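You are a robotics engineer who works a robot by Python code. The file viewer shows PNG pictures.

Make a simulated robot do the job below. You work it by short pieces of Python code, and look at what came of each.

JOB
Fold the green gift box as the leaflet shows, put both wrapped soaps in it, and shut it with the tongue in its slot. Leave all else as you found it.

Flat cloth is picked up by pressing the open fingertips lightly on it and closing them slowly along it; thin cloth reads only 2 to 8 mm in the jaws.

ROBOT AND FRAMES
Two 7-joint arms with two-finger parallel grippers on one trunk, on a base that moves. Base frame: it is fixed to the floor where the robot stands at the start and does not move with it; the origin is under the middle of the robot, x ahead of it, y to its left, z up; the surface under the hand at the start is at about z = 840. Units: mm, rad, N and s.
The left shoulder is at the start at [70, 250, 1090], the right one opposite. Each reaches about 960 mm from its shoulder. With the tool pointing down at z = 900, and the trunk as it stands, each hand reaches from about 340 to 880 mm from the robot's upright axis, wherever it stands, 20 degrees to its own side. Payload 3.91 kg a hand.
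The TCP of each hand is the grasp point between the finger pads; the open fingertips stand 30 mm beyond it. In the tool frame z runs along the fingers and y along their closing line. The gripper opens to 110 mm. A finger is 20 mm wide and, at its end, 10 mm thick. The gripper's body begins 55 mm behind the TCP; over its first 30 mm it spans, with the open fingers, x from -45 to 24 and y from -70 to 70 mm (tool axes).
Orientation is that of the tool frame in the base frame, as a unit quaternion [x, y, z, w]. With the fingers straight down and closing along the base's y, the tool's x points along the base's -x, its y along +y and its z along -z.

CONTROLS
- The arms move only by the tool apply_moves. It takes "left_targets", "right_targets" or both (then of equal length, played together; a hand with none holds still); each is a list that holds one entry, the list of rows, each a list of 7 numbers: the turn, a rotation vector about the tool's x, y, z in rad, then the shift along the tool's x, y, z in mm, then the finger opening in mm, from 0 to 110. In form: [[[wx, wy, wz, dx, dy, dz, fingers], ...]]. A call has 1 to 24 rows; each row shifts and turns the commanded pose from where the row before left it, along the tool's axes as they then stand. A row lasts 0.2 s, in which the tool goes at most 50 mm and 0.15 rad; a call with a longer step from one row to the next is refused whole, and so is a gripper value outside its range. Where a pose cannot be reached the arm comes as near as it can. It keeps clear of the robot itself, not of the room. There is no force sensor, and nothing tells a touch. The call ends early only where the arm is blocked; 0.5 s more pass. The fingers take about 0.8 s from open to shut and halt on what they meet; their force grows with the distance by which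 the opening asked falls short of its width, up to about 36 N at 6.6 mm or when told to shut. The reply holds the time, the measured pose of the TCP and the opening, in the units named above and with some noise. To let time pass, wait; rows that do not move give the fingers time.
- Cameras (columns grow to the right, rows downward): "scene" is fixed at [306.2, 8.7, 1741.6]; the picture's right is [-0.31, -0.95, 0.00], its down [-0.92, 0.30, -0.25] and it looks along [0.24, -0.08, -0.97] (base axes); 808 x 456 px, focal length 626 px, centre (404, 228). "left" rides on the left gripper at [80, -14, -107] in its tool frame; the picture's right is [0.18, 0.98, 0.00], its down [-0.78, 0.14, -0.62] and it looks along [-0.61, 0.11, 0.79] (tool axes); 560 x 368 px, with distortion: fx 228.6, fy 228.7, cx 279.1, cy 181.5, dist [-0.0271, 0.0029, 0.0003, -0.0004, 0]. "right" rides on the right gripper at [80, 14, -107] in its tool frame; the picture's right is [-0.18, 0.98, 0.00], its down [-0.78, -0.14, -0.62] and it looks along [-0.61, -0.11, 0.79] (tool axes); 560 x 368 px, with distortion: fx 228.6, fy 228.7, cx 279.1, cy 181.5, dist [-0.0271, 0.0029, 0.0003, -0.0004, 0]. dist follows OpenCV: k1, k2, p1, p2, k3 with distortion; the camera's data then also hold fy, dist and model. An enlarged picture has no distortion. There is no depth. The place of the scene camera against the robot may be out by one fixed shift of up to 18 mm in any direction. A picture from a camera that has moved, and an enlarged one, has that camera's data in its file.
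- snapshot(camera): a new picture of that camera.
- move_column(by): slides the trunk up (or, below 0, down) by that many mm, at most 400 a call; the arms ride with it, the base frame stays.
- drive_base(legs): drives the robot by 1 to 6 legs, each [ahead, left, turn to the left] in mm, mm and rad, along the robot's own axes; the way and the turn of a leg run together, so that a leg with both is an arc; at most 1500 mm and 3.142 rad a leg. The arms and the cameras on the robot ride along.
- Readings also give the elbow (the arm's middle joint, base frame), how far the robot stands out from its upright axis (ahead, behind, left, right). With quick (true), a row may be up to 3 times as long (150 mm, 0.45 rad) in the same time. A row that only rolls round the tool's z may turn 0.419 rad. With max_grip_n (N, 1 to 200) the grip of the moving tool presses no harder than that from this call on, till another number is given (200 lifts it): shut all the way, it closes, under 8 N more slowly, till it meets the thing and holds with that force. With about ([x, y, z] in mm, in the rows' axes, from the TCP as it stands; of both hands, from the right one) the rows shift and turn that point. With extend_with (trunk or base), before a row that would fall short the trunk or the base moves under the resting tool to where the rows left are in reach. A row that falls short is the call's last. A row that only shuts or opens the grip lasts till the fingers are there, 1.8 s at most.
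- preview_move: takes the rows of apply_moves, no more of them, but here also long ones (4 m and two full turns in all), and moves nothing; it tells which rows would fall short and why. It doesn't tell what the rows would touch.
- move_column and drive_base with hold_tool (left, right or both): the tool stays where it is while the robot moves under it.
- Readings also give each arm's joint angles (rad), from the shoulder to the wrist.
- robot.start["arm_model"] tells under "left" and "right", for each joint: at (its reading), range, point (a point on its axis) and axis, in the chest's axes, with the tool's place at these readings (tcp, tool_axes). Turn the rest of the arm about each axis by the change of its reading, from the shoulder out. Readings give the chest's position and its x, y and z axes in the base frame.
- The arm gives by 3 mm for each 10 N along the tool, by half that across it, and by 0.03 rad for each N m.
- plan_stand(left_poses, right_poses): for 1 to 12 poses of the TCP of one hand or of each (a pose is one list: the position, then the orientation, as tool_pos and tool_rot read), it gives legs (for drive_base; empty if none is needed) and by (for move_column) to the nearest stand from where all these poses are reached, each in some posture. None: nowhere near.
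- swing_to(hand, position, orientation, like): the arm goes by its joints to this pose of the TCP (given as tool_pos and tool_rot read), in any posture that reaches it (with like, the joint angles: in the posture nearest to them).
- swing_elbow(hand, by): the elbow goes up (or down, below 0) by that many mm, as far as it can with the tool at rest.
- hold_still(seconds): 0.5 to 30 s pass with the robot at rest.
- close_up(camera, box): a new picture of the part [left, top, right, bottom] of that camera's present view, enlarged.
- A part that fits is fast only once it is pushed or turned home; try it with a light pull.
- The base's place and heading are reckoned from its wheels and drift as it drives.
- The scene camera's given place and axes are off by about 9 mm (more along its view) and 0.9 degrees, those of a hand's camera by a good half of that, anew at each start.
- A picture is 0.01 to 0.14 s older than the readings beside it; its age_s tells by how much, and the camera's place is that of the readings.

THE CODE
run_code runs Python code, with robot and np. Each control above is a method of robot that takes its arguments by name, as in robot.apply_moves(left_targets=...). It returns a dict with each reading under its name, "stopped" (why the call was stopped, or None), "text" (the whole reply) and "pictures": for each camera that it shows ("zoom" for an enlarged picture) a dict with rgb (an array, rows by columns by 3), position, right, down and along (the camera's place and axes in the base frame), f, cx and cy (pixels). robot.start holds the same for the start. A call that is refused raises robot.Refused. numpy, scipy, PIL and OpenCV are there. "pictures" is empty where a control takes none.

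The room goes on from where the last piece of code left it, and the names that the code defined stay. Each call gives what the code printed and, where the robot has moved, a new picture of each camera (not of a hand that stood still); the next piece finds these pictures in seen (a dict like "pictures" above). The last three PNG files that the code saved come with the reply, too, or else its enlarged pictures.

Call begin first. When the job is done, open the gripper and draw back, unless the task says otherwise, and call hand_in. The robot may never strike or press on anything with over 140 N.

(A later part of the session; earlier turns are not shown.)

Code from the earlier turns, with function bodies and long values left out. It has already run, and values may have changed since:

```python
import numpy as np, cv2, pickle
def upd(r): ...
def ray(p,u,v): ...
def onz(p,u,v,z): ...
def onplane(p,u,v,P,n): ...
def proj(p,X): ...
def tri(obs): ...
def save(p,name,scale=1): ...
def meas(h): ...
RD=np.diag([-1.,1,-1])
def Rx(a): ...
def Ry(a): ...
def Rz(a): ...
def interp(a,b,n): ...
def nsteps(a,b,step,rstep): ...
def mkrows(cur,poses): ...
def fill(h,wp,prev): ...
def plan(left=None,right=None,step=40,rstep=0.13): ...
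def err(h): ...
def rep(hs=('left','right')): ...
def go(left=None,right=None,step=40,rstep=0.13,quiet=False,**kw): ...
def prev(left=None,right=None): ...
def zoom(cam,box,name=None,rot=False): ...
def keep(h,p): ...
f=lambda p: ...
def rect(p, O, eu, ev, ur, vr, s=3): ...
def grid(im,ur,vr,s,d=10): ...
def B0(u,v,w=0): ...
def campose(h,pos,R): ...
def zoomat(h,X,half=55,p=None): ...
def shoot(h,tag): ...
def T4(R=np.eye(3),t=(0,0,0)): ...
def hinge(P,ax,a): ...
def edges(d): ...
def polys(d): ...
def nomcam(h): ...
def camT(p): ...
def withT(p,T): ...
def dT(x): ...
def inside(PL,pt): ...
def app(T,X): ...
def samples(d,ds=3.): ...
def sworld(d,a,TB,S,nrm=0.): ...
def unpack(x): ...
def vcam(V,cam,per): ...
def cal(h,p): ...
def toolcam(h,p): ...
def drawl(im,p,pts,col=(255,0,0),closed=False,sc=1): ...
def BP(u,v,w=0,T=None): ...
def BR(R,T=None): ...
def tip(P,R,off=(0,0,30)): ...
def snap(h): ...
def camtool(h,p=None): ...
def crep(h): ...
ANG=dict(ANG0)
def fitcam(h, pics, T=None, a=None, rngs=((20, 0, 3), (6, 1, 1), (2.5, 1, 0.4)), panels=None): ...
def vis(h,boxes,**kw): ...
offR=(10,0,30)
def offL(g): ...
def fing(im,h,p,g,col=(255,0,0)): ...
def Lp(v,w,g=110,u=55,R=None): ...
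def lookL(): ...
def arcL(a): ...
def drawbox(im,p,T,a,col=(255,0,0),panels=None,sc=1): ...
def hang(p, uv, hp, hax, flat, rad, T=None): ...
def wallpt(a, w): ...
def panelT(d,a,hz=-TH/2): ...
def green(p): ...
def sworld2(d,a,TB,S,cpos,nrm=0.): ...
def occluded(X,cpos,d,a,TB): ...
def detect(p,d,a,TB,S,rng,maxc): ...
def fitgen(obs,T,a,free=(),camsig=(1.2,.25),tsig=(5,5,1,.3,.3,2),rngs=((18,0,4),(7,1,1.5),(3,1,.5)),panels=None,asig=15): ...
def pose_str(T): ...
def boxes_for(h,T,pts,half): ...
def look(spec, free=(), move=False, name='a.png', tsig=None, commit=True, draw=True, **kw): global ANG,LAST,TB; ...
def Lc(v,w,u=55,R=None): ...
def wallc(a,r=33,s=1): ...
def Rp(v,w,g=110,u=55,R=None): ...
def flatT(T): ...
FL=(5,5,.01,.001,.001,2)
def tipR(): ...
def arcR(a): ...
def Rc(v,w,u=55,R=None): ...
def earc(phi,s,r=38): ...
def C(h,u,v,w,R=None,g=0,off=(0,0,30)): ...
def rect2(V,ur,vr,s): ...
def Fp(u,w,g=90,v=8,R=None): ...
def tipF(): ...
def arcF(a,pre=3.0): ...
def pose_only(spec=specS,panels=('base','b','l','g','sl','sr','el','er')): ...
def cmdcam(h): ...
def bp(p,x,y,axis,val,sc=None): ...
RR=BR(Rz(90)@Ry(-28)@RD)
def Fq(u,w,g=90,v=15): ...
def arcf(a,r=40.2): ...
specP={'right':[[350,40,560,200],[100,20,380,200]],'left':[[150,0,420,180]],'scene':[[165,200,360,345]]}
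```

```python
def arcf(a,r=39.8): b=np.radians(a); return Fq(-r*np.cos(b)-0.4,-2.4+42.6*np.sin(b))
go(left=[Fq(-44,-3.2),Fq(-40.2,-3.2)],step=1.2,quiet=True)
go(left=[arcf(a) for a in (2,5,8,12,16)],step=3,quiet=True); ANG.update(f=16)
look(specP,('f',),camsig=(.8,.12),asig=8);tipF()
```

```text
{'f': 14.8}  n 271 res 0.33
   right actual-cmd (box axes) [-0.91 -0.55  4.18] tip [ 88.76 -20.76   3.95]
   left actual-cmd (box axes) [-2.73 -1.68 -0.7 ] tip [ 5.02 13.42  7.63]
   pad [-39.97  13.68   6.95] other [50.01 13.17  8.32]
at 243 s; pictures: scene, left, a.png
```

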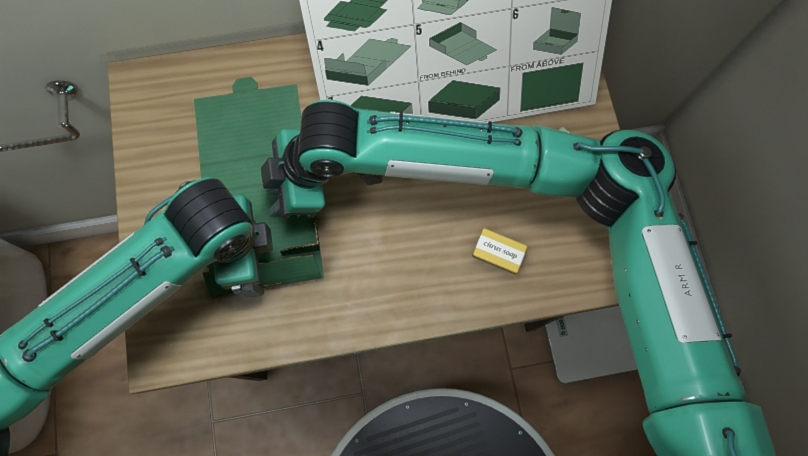

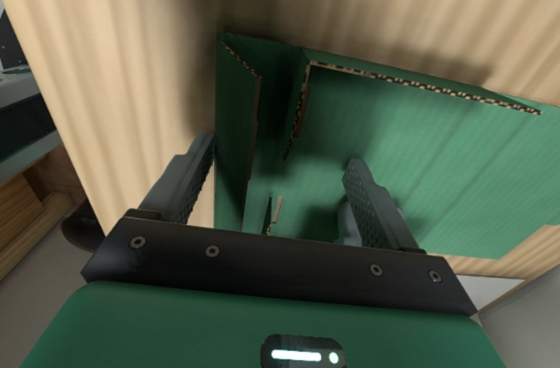

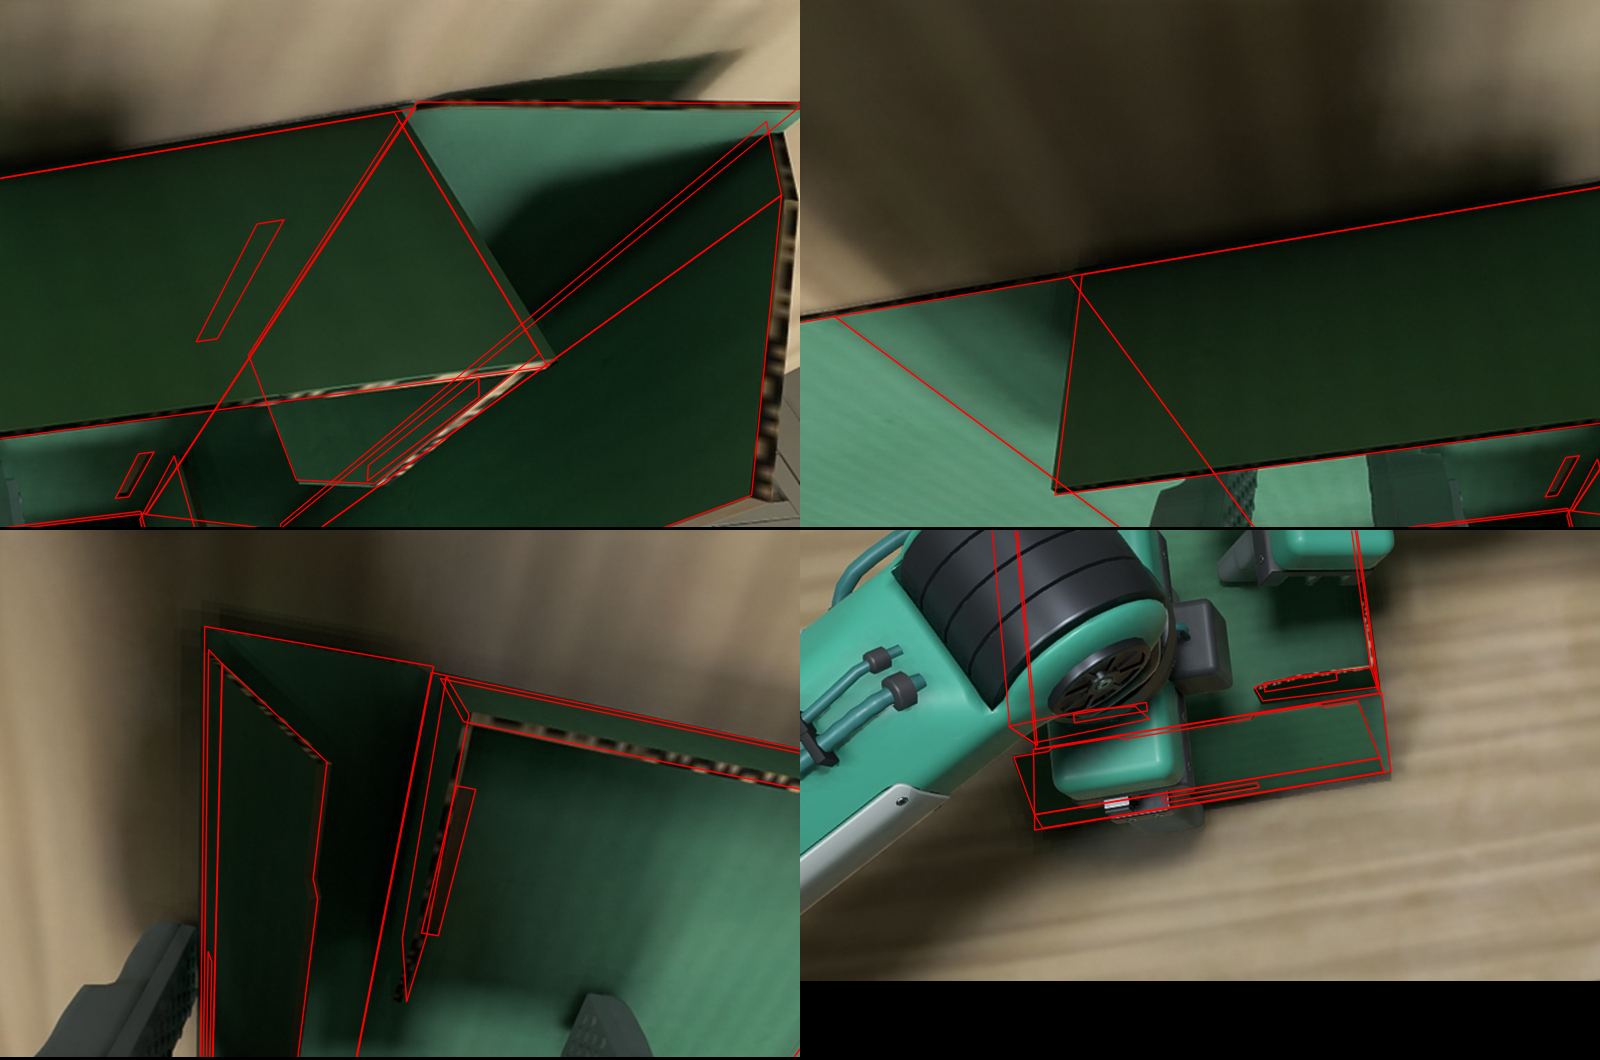

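```python
go(left=[arcf(a) for a in (20,25,30,35,40,45)],step=4,quiet=True); ANG.update(f=45)
look(specP,('f',),camsig=(.8,.12),asig=8,name='b.png');tipF()
go(left=[arcf(a) for a in (50,55,60)]+[Fq(-15,34)],step=4,quiet=True); ANG.update(f=70)
specP={'right':[[320,80,540,230],[100,20,380,200]],'left':[[150,0,420,180]],'scene':[[165,200,360,345]]}
look(specP,('f','t'),camsig=(.8,.12),asig=8);tipF()
```

```text
{'f': 43.3}  n 225 res 0.39
   right actual-cmd (box axes) [-0.69 -0.21  4.01] tip [ 88.91 -20.36   3.81]
   left actual-cmd (box axes) [-1.98 -1.28  0.33] tip [16.03 13.77 27.05]
   pad [-28.96  13.91  26.15] other [61.02 13.63 27.95]
{'f': 65.3, 't': 88.9}  n 163 res 0.33
   right actual-cmd (box axes) [-0.91 -0.58  4.13] tip [ 88.73 -20.79   3.9 ]
   left actual-cmd (box axes) [-2.06 -1.98  4.77] tip [29.32 13.16 37.76]
   pad [-15.68  13.3   37.13] other [74.31 13.02 38.4 ]
at 246 s; pictures: scene, left, b.png, a.png
```

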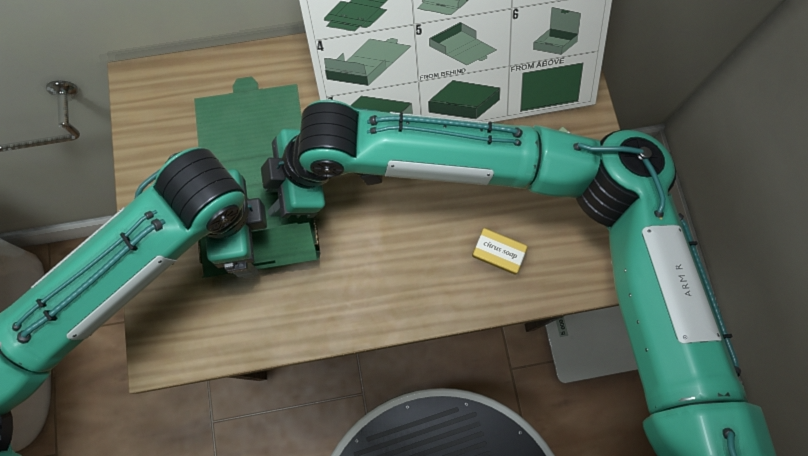

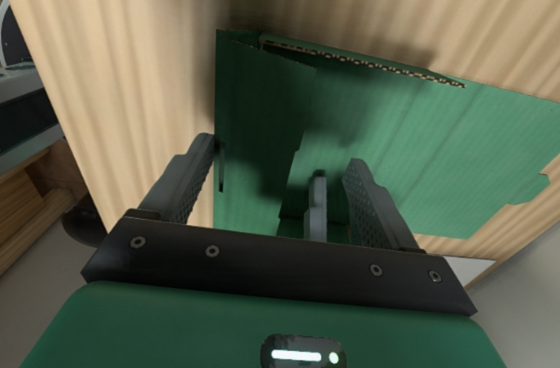

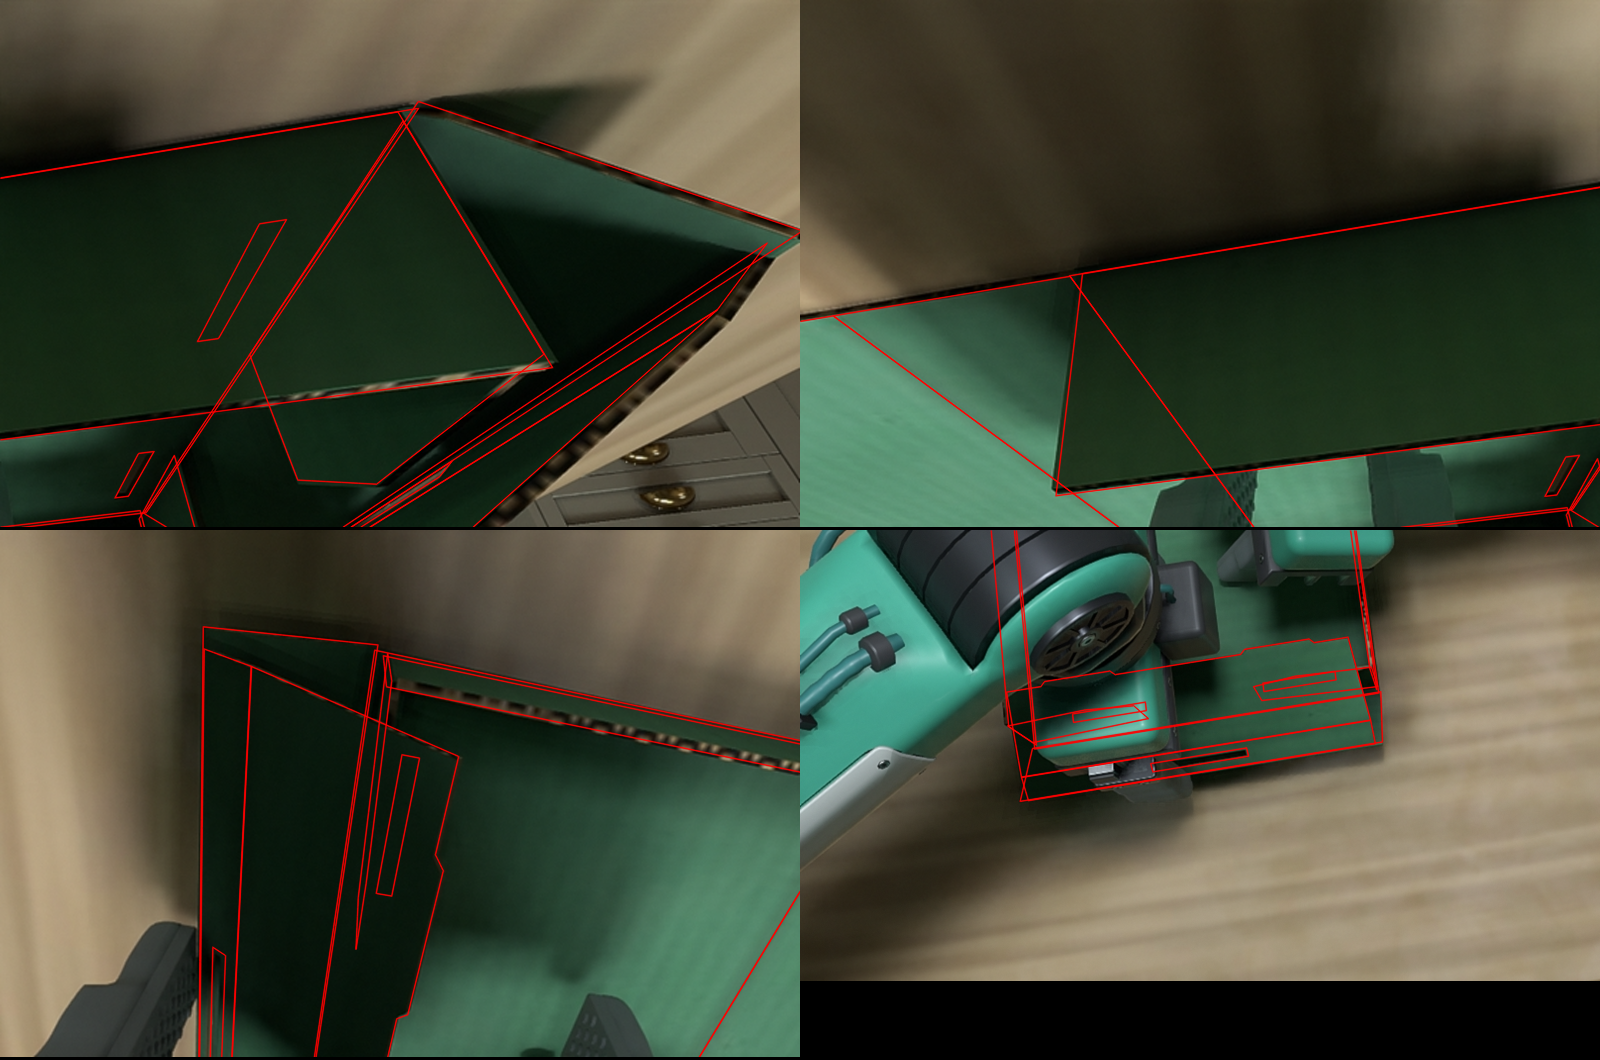

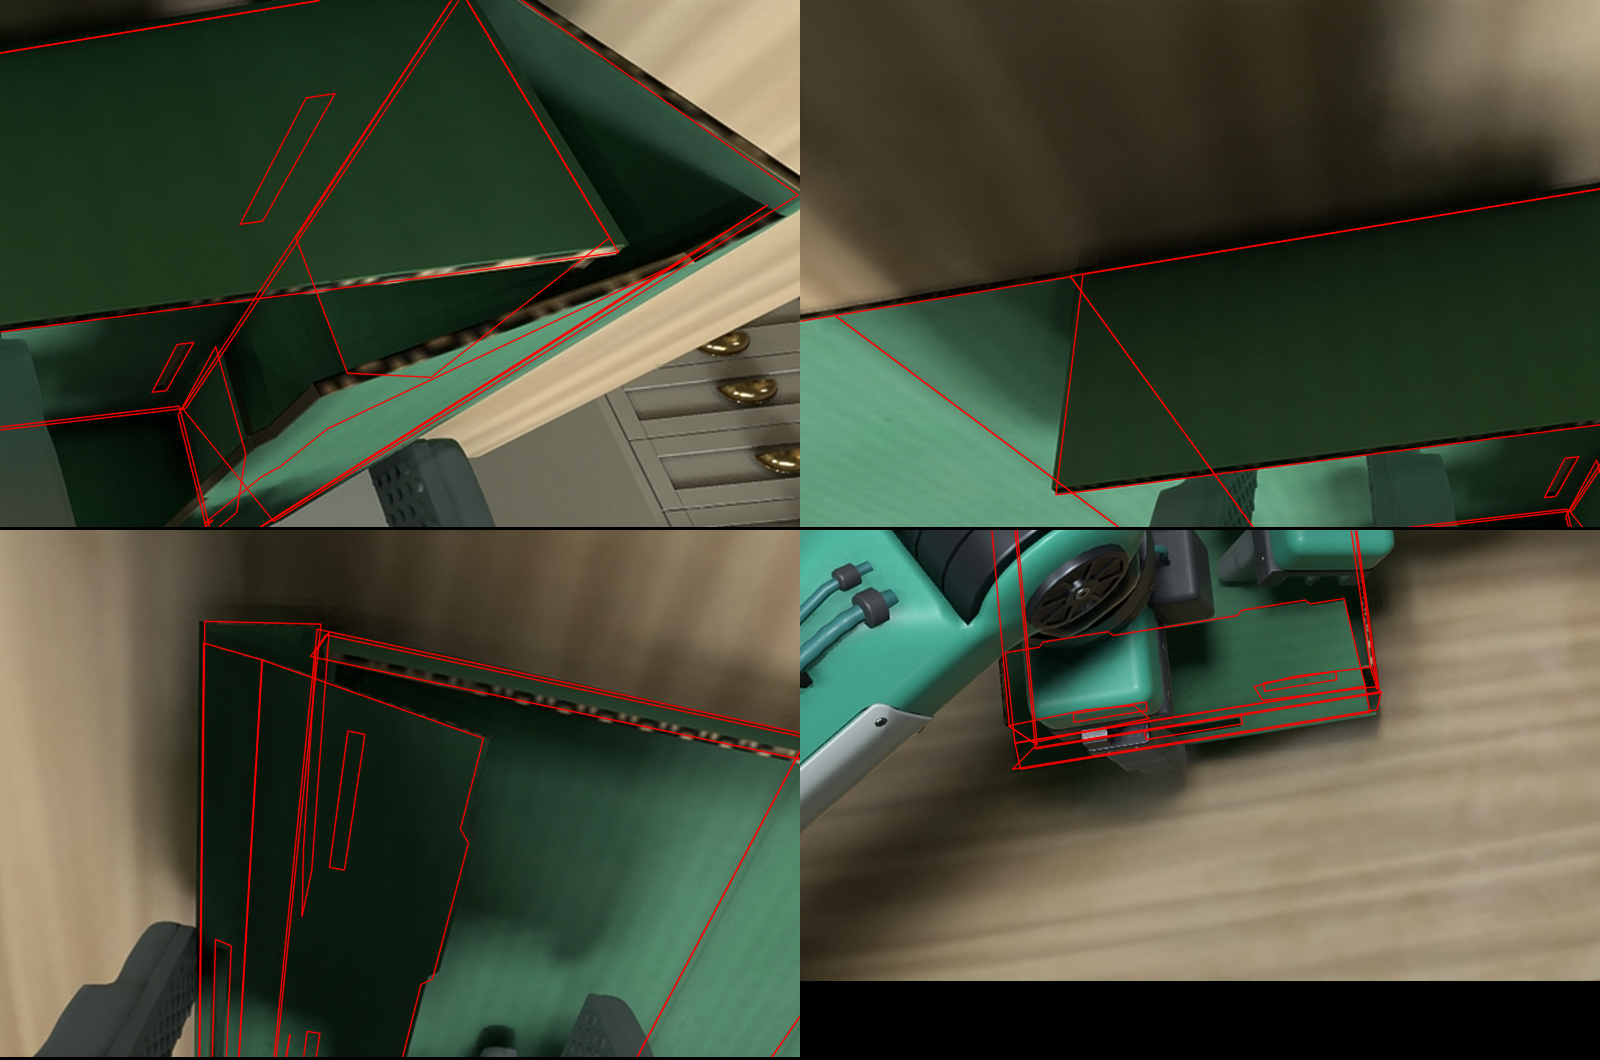

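```python
RF=BR(Rz(-90)@RD)
go(left=[Fq(-13,32),Fq(-10,28),Fq(-6,26),Fq(-2,25)],step=2,quiet=True); ANG.update(f=88,t=92,i=7)
look(specP,('f','t'),camsig=(.8,.12),asig=5);tipF()
```

```text
{'f': 96.1, 't': 87.3}  n 110 res 0.32
   right actual-cmd (box axes) [ 0.02 -0.76  4.2 ] tip [ 89.73 -20.82   4.05]
   left actual-cmd (box axes) [-2.07 -2.   15.76] tip [41.49 12.95 38.68]
   pad [-3.47 13.15 40.38] other [86.46 12.74 36.98]
at 249 s; pictures: scene, left, a.png
```

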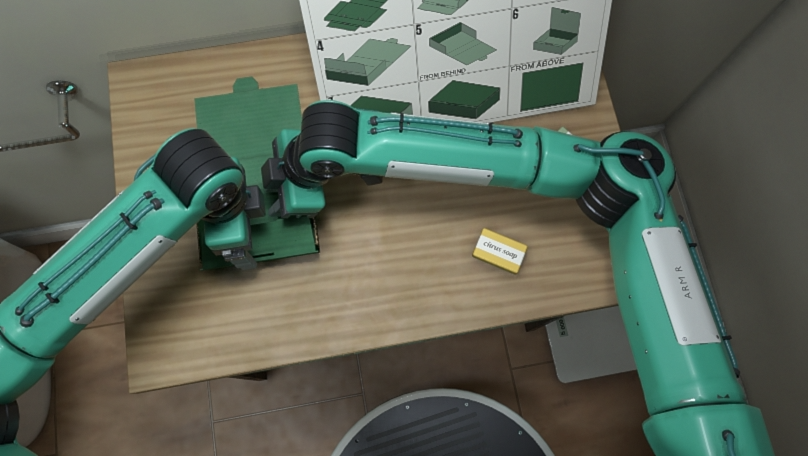

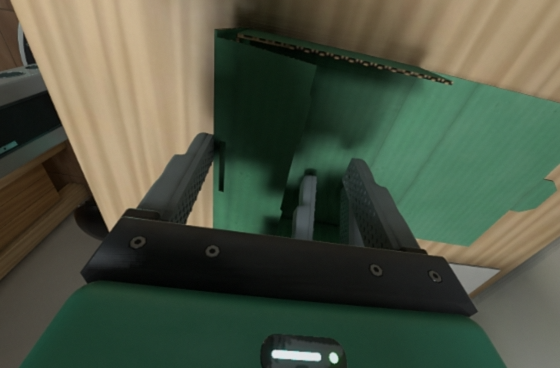

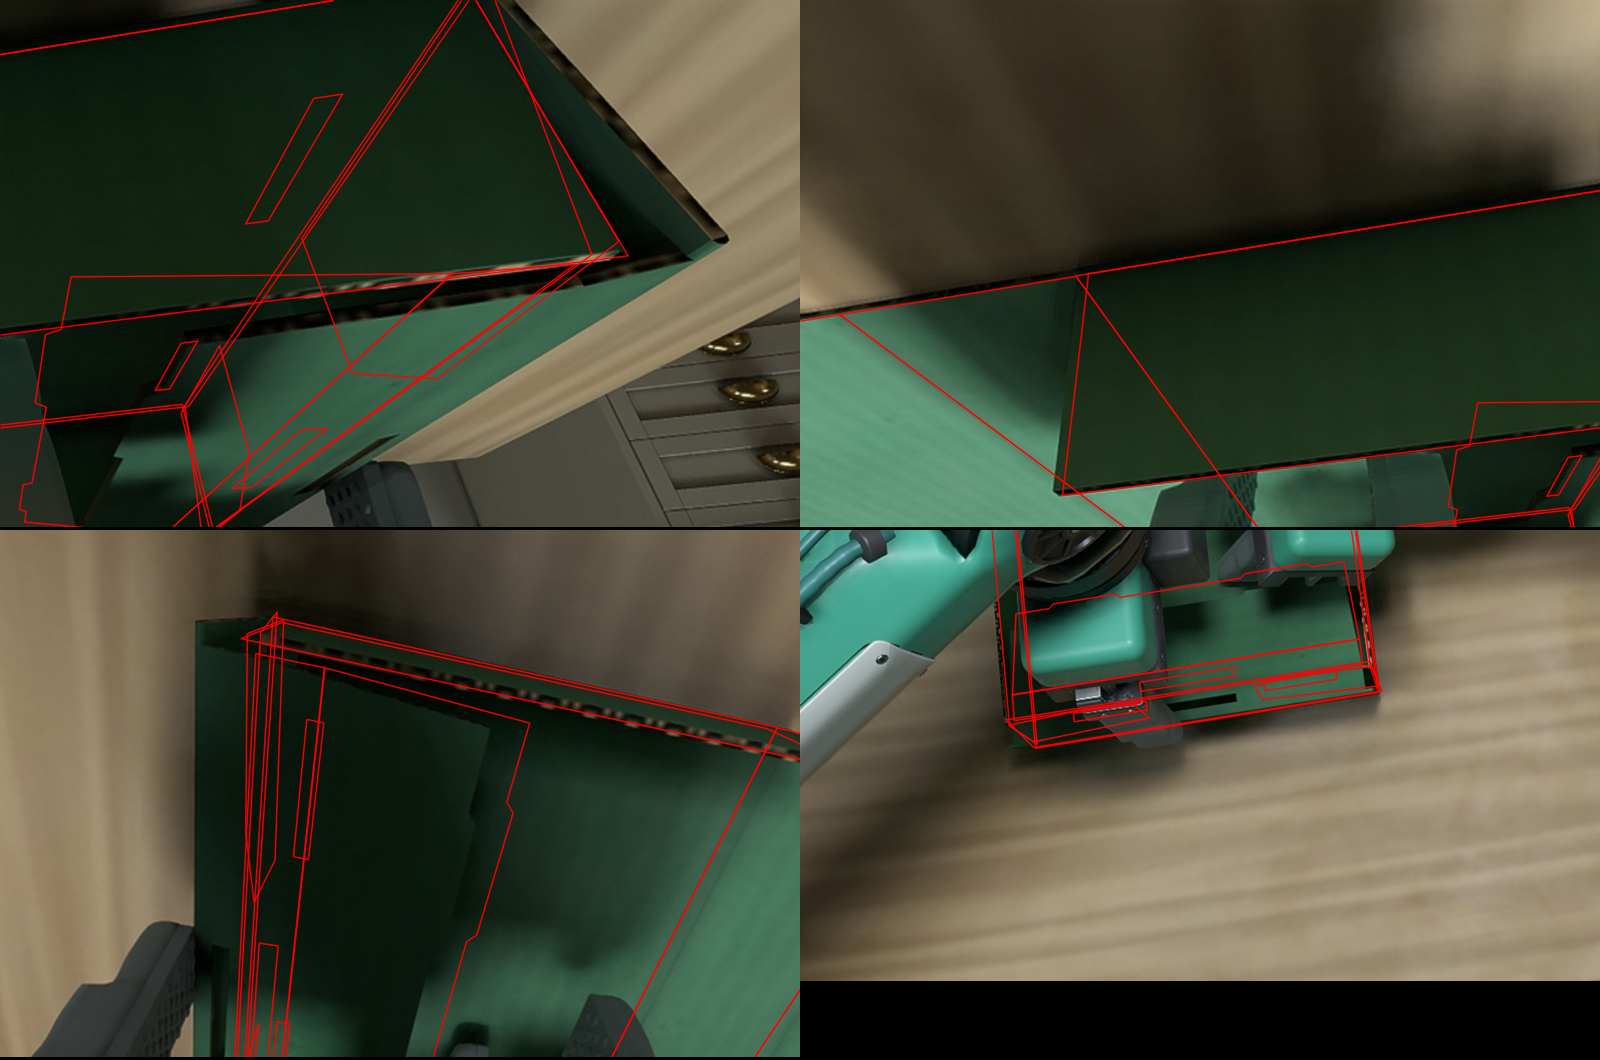

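```python
go(left=[Fq(-3,36),Fq(-4,41),Fq(-12,41),Fq(-22,39),Fq(-36,36),Fq(-45,32)],step=4,quiet=True); ANG.update(f=48,t=96,i=7)
specP={'right':[[340,60,560,220],[100,20,380,200]],'left':[[150,0,420,180]],'scene':[[165,200,360,345]]}
look(specP,('f','t','i'),camsig=(.8,.12),asig=6);tipF()
```

```text
{'f': 49.1, 't': 94.0, 'i': 8.0}  n 181 res 0.31
   right actual-cmd (box axes) [-1.22 -0.67  4.14] tip [ 88.46 -20.81   3.95]
   left actual-cmd (box axes) [-1.35 -0.87  1.3 ] tip [ 0.4  14.07 31.2 ]
   pad [-44.6   14.29  31.12] other [45.4  13.86 31.28]
at 253 s; pictures: scene, left, a.png
```

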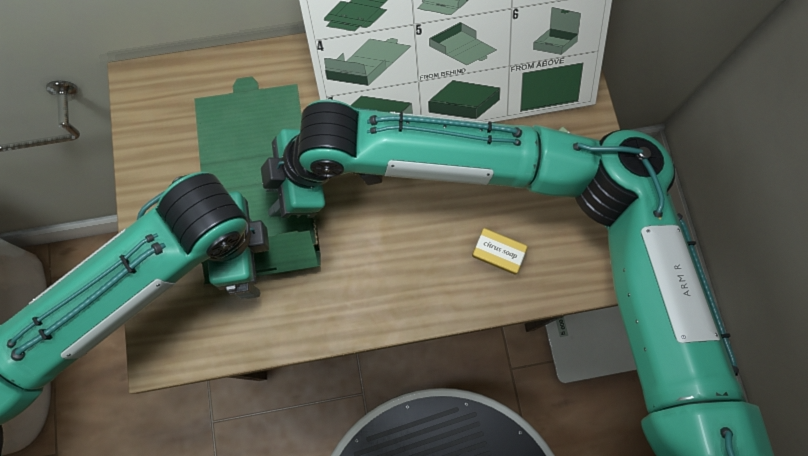

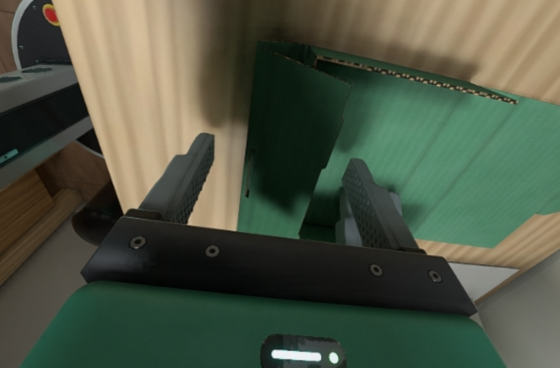

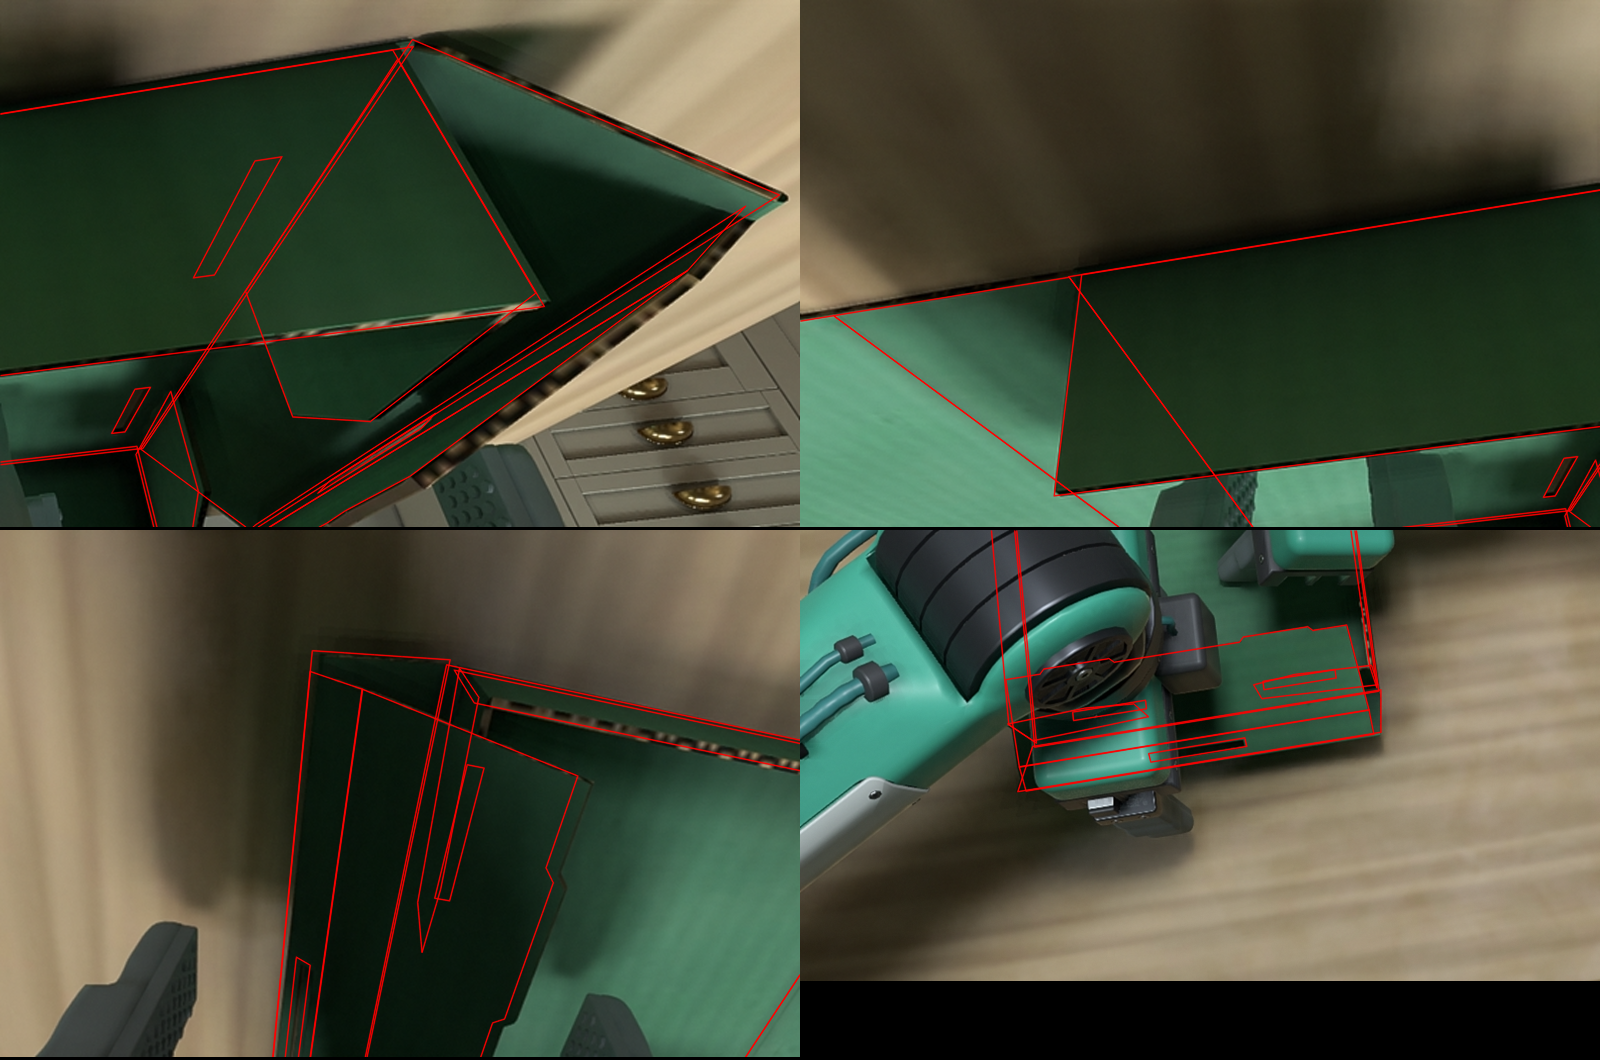

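```python
def Fq(u,w,g=90,v=15): return Fp(u+1.4,w-1.3,g,v)
go(left=[Fq(-36,16)],step=6,quiet=True)
go(left=[Fq(-28,16),Fq(-22,20),Fq(-16,22.5),Fq(-10,24),Fq(-5,24.5)],step=3,quiet=True); ANG.update(f=84,t=92,i=7)
specP={'right':[[320,80,540,230],[100,20,380,200]],'left':[[150,0,420,180]],'scene':[[165,200,360,345]]}
look(specP,('f','t'),camsig=(.8,.12),asig=4);tipF()
```

```text
{'f': 80.8, 't': 93.8}  n 163 res 0.31
   right actual-cmd (box axes) [-0.61  0.18  3.38] tip [ 88.97 -20.     3.16]
   left actual-cmd (box axes) [-0.74 -1.82  2.49] tip [40.65 13.18 25.69]
   pad [-4.35 13.31 25.7 ] other [85.65 13.05 25.67]
at 257 s; pictures: scene, left, a.png
```

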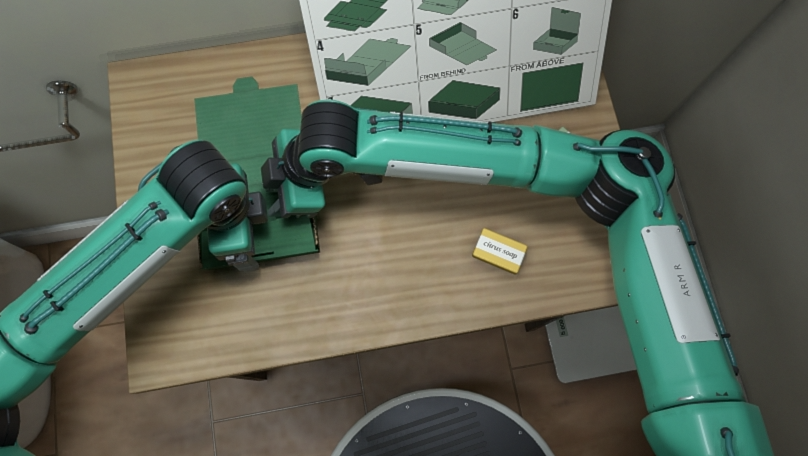

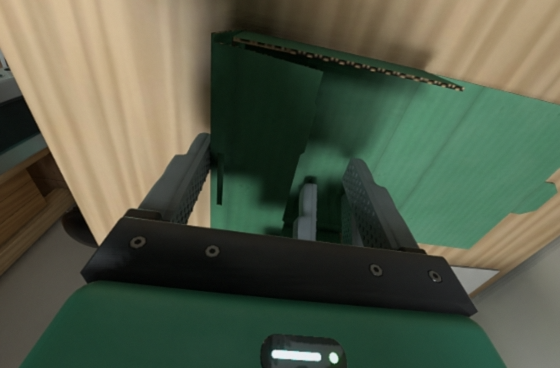

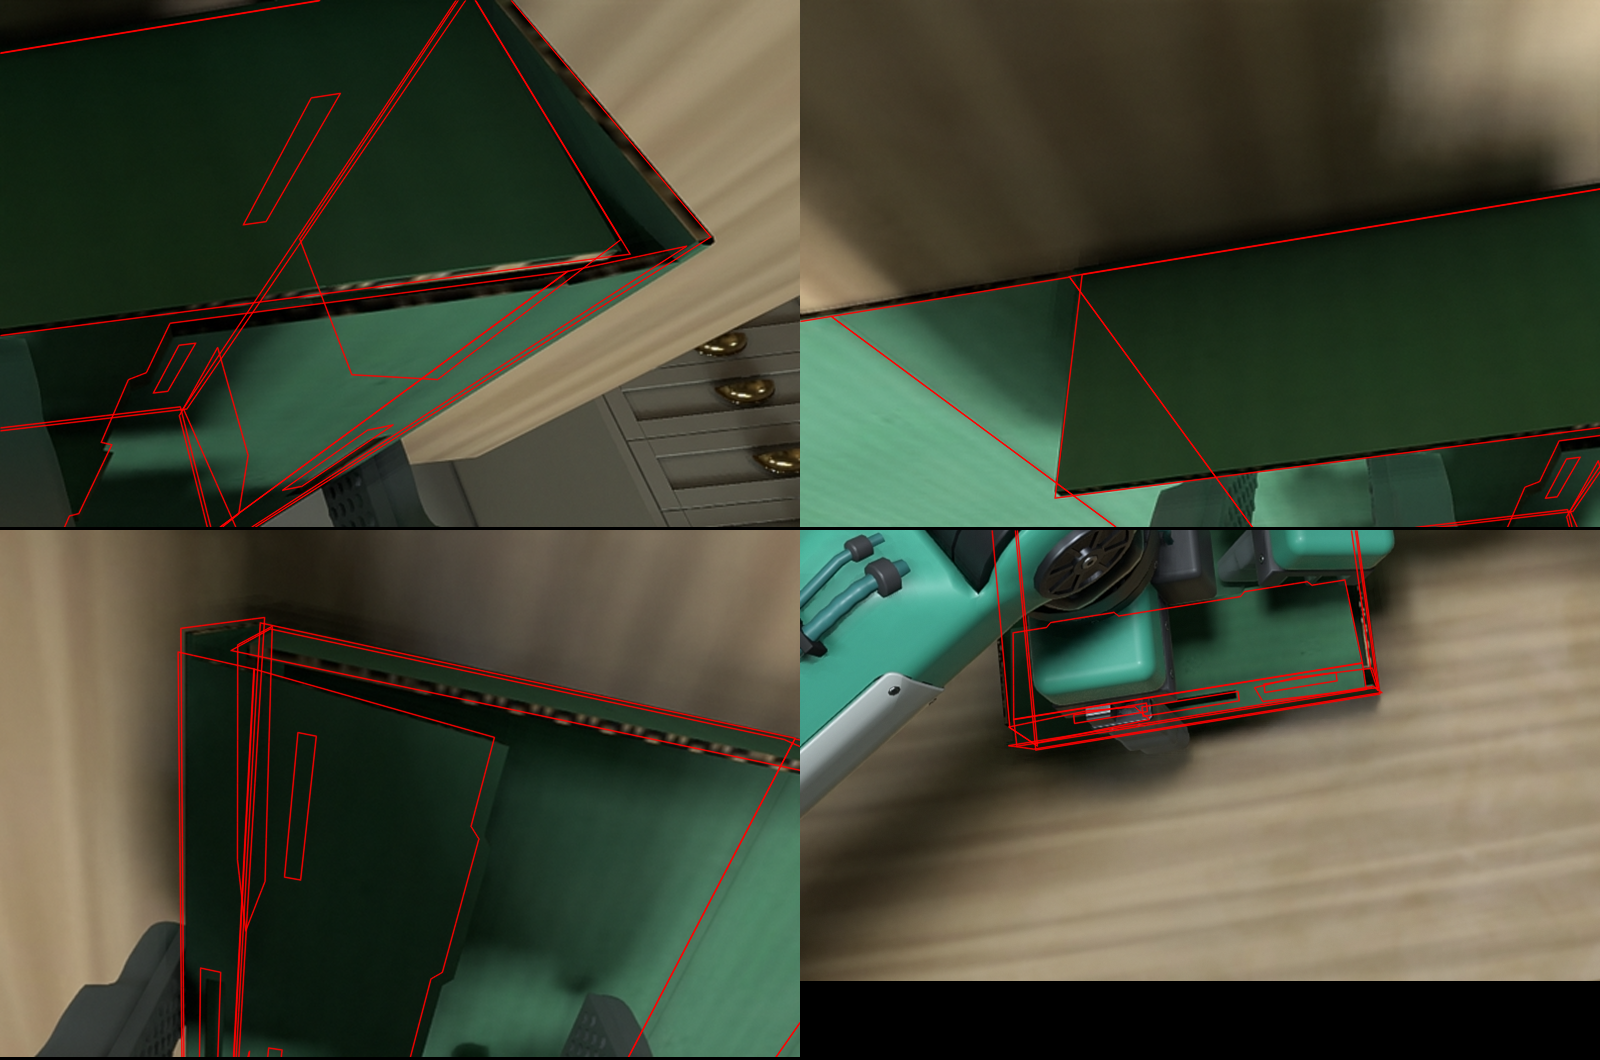

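```python
go(left=[Fq(-1,24.5),Fq(2,24.5)],step=1.5,quiet=True); ANG.update(f=91,t=94,i=6)
specP={'right':[[380,90,520,180],[100,20,380,200]],'left':[[170,0,320,100],[250,0,520,180]],'scene':[[165,200,360,345],[165,70,360,215]]}
look(specP,('f','t'),move=True,tsig=FL,camsig=(.8,.12),asig=4);tipF()
```

```text
{'f': 112.6, 't': 92.0} pos [528.9  144.31 842.28] yaw -8.24 pitch -0.00 roll 0.00 n 264 res 0.22
   right actual-cmd (box axes) [0.15 0.34 3.03] tip [ 89.35 -19.82   2.84]
   left actual-cmd (box axes) [-1.54 -1.19  2.59] tip [46.26 13.73 25.79]
   pad [ 1.26 13.68 25.84] other [91.26 13.78 25.74]
at 258 s; pictures: scene, left, a.png
```

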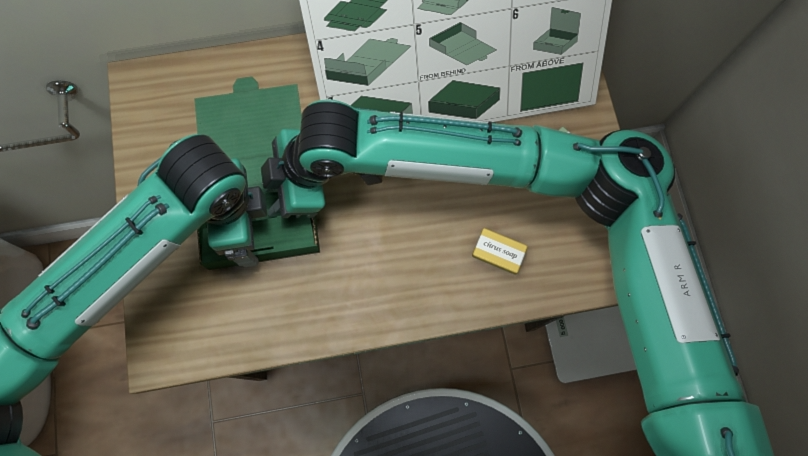

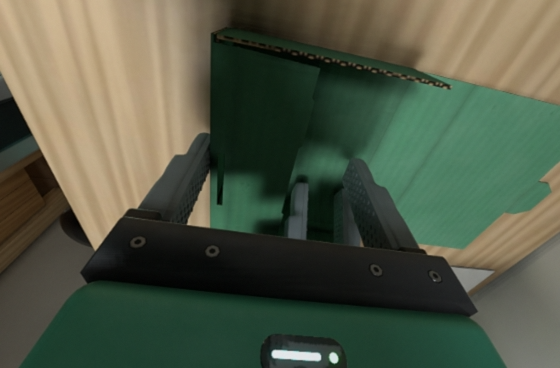

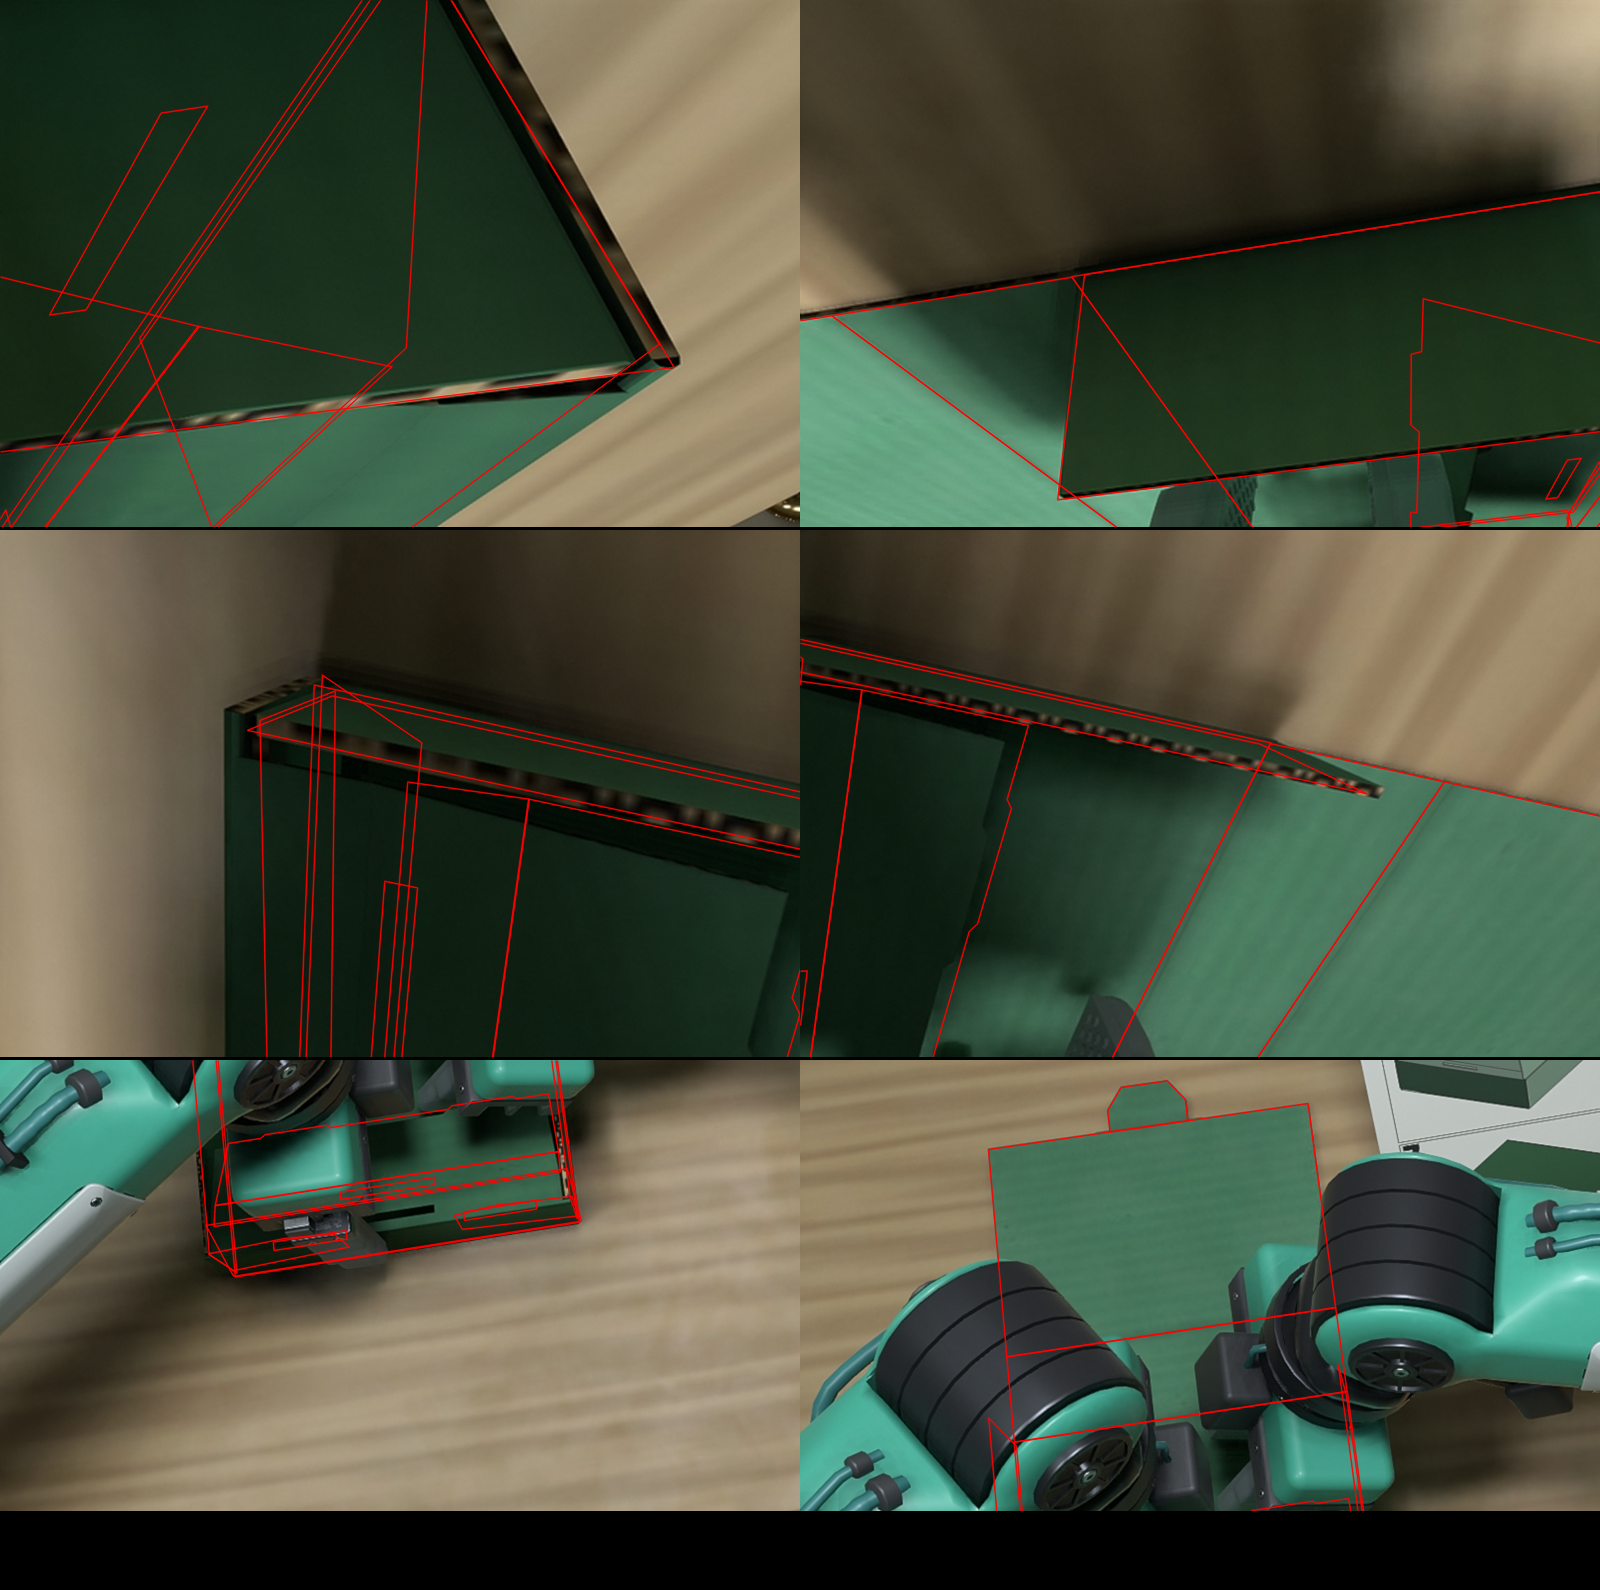

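```python
ANG.update(f=91,t=94,i=6)
go(left=[Fq(3,24.5)],quiet=True)
zoom('right',[380,90,520,180],'b.png')
upd(robot.hold_still(seconds=30))
go(left=[Fq(-5,24.5),Fq(-15,23),Fq(-25,20),Fq(-36,20)],step=4,quiet=True)
ANG.update(f=62)
specP={'right':[[340,60,560,220],[100,20,380,200]],'left':[[150,0,420,180]],'scene':[[165,200,360,345]]}
look(specP,(),camsig=(.8,.12),panels=('base','b','l','g','sl','sr'))
p=LAST['right'][0]
```

```text
{}  n 102 res 0.32
   right actual-cmd (box axes) [-1.44  0.55  3.09] tip [ 87.73 -19.53   2.95]
   left actual-cmd (box axes) [-2.45 -1.73  1.57] tip [ 8.01 13.38 20.27]
at 291 s; pictures: scene, left, b.png, a.png
```

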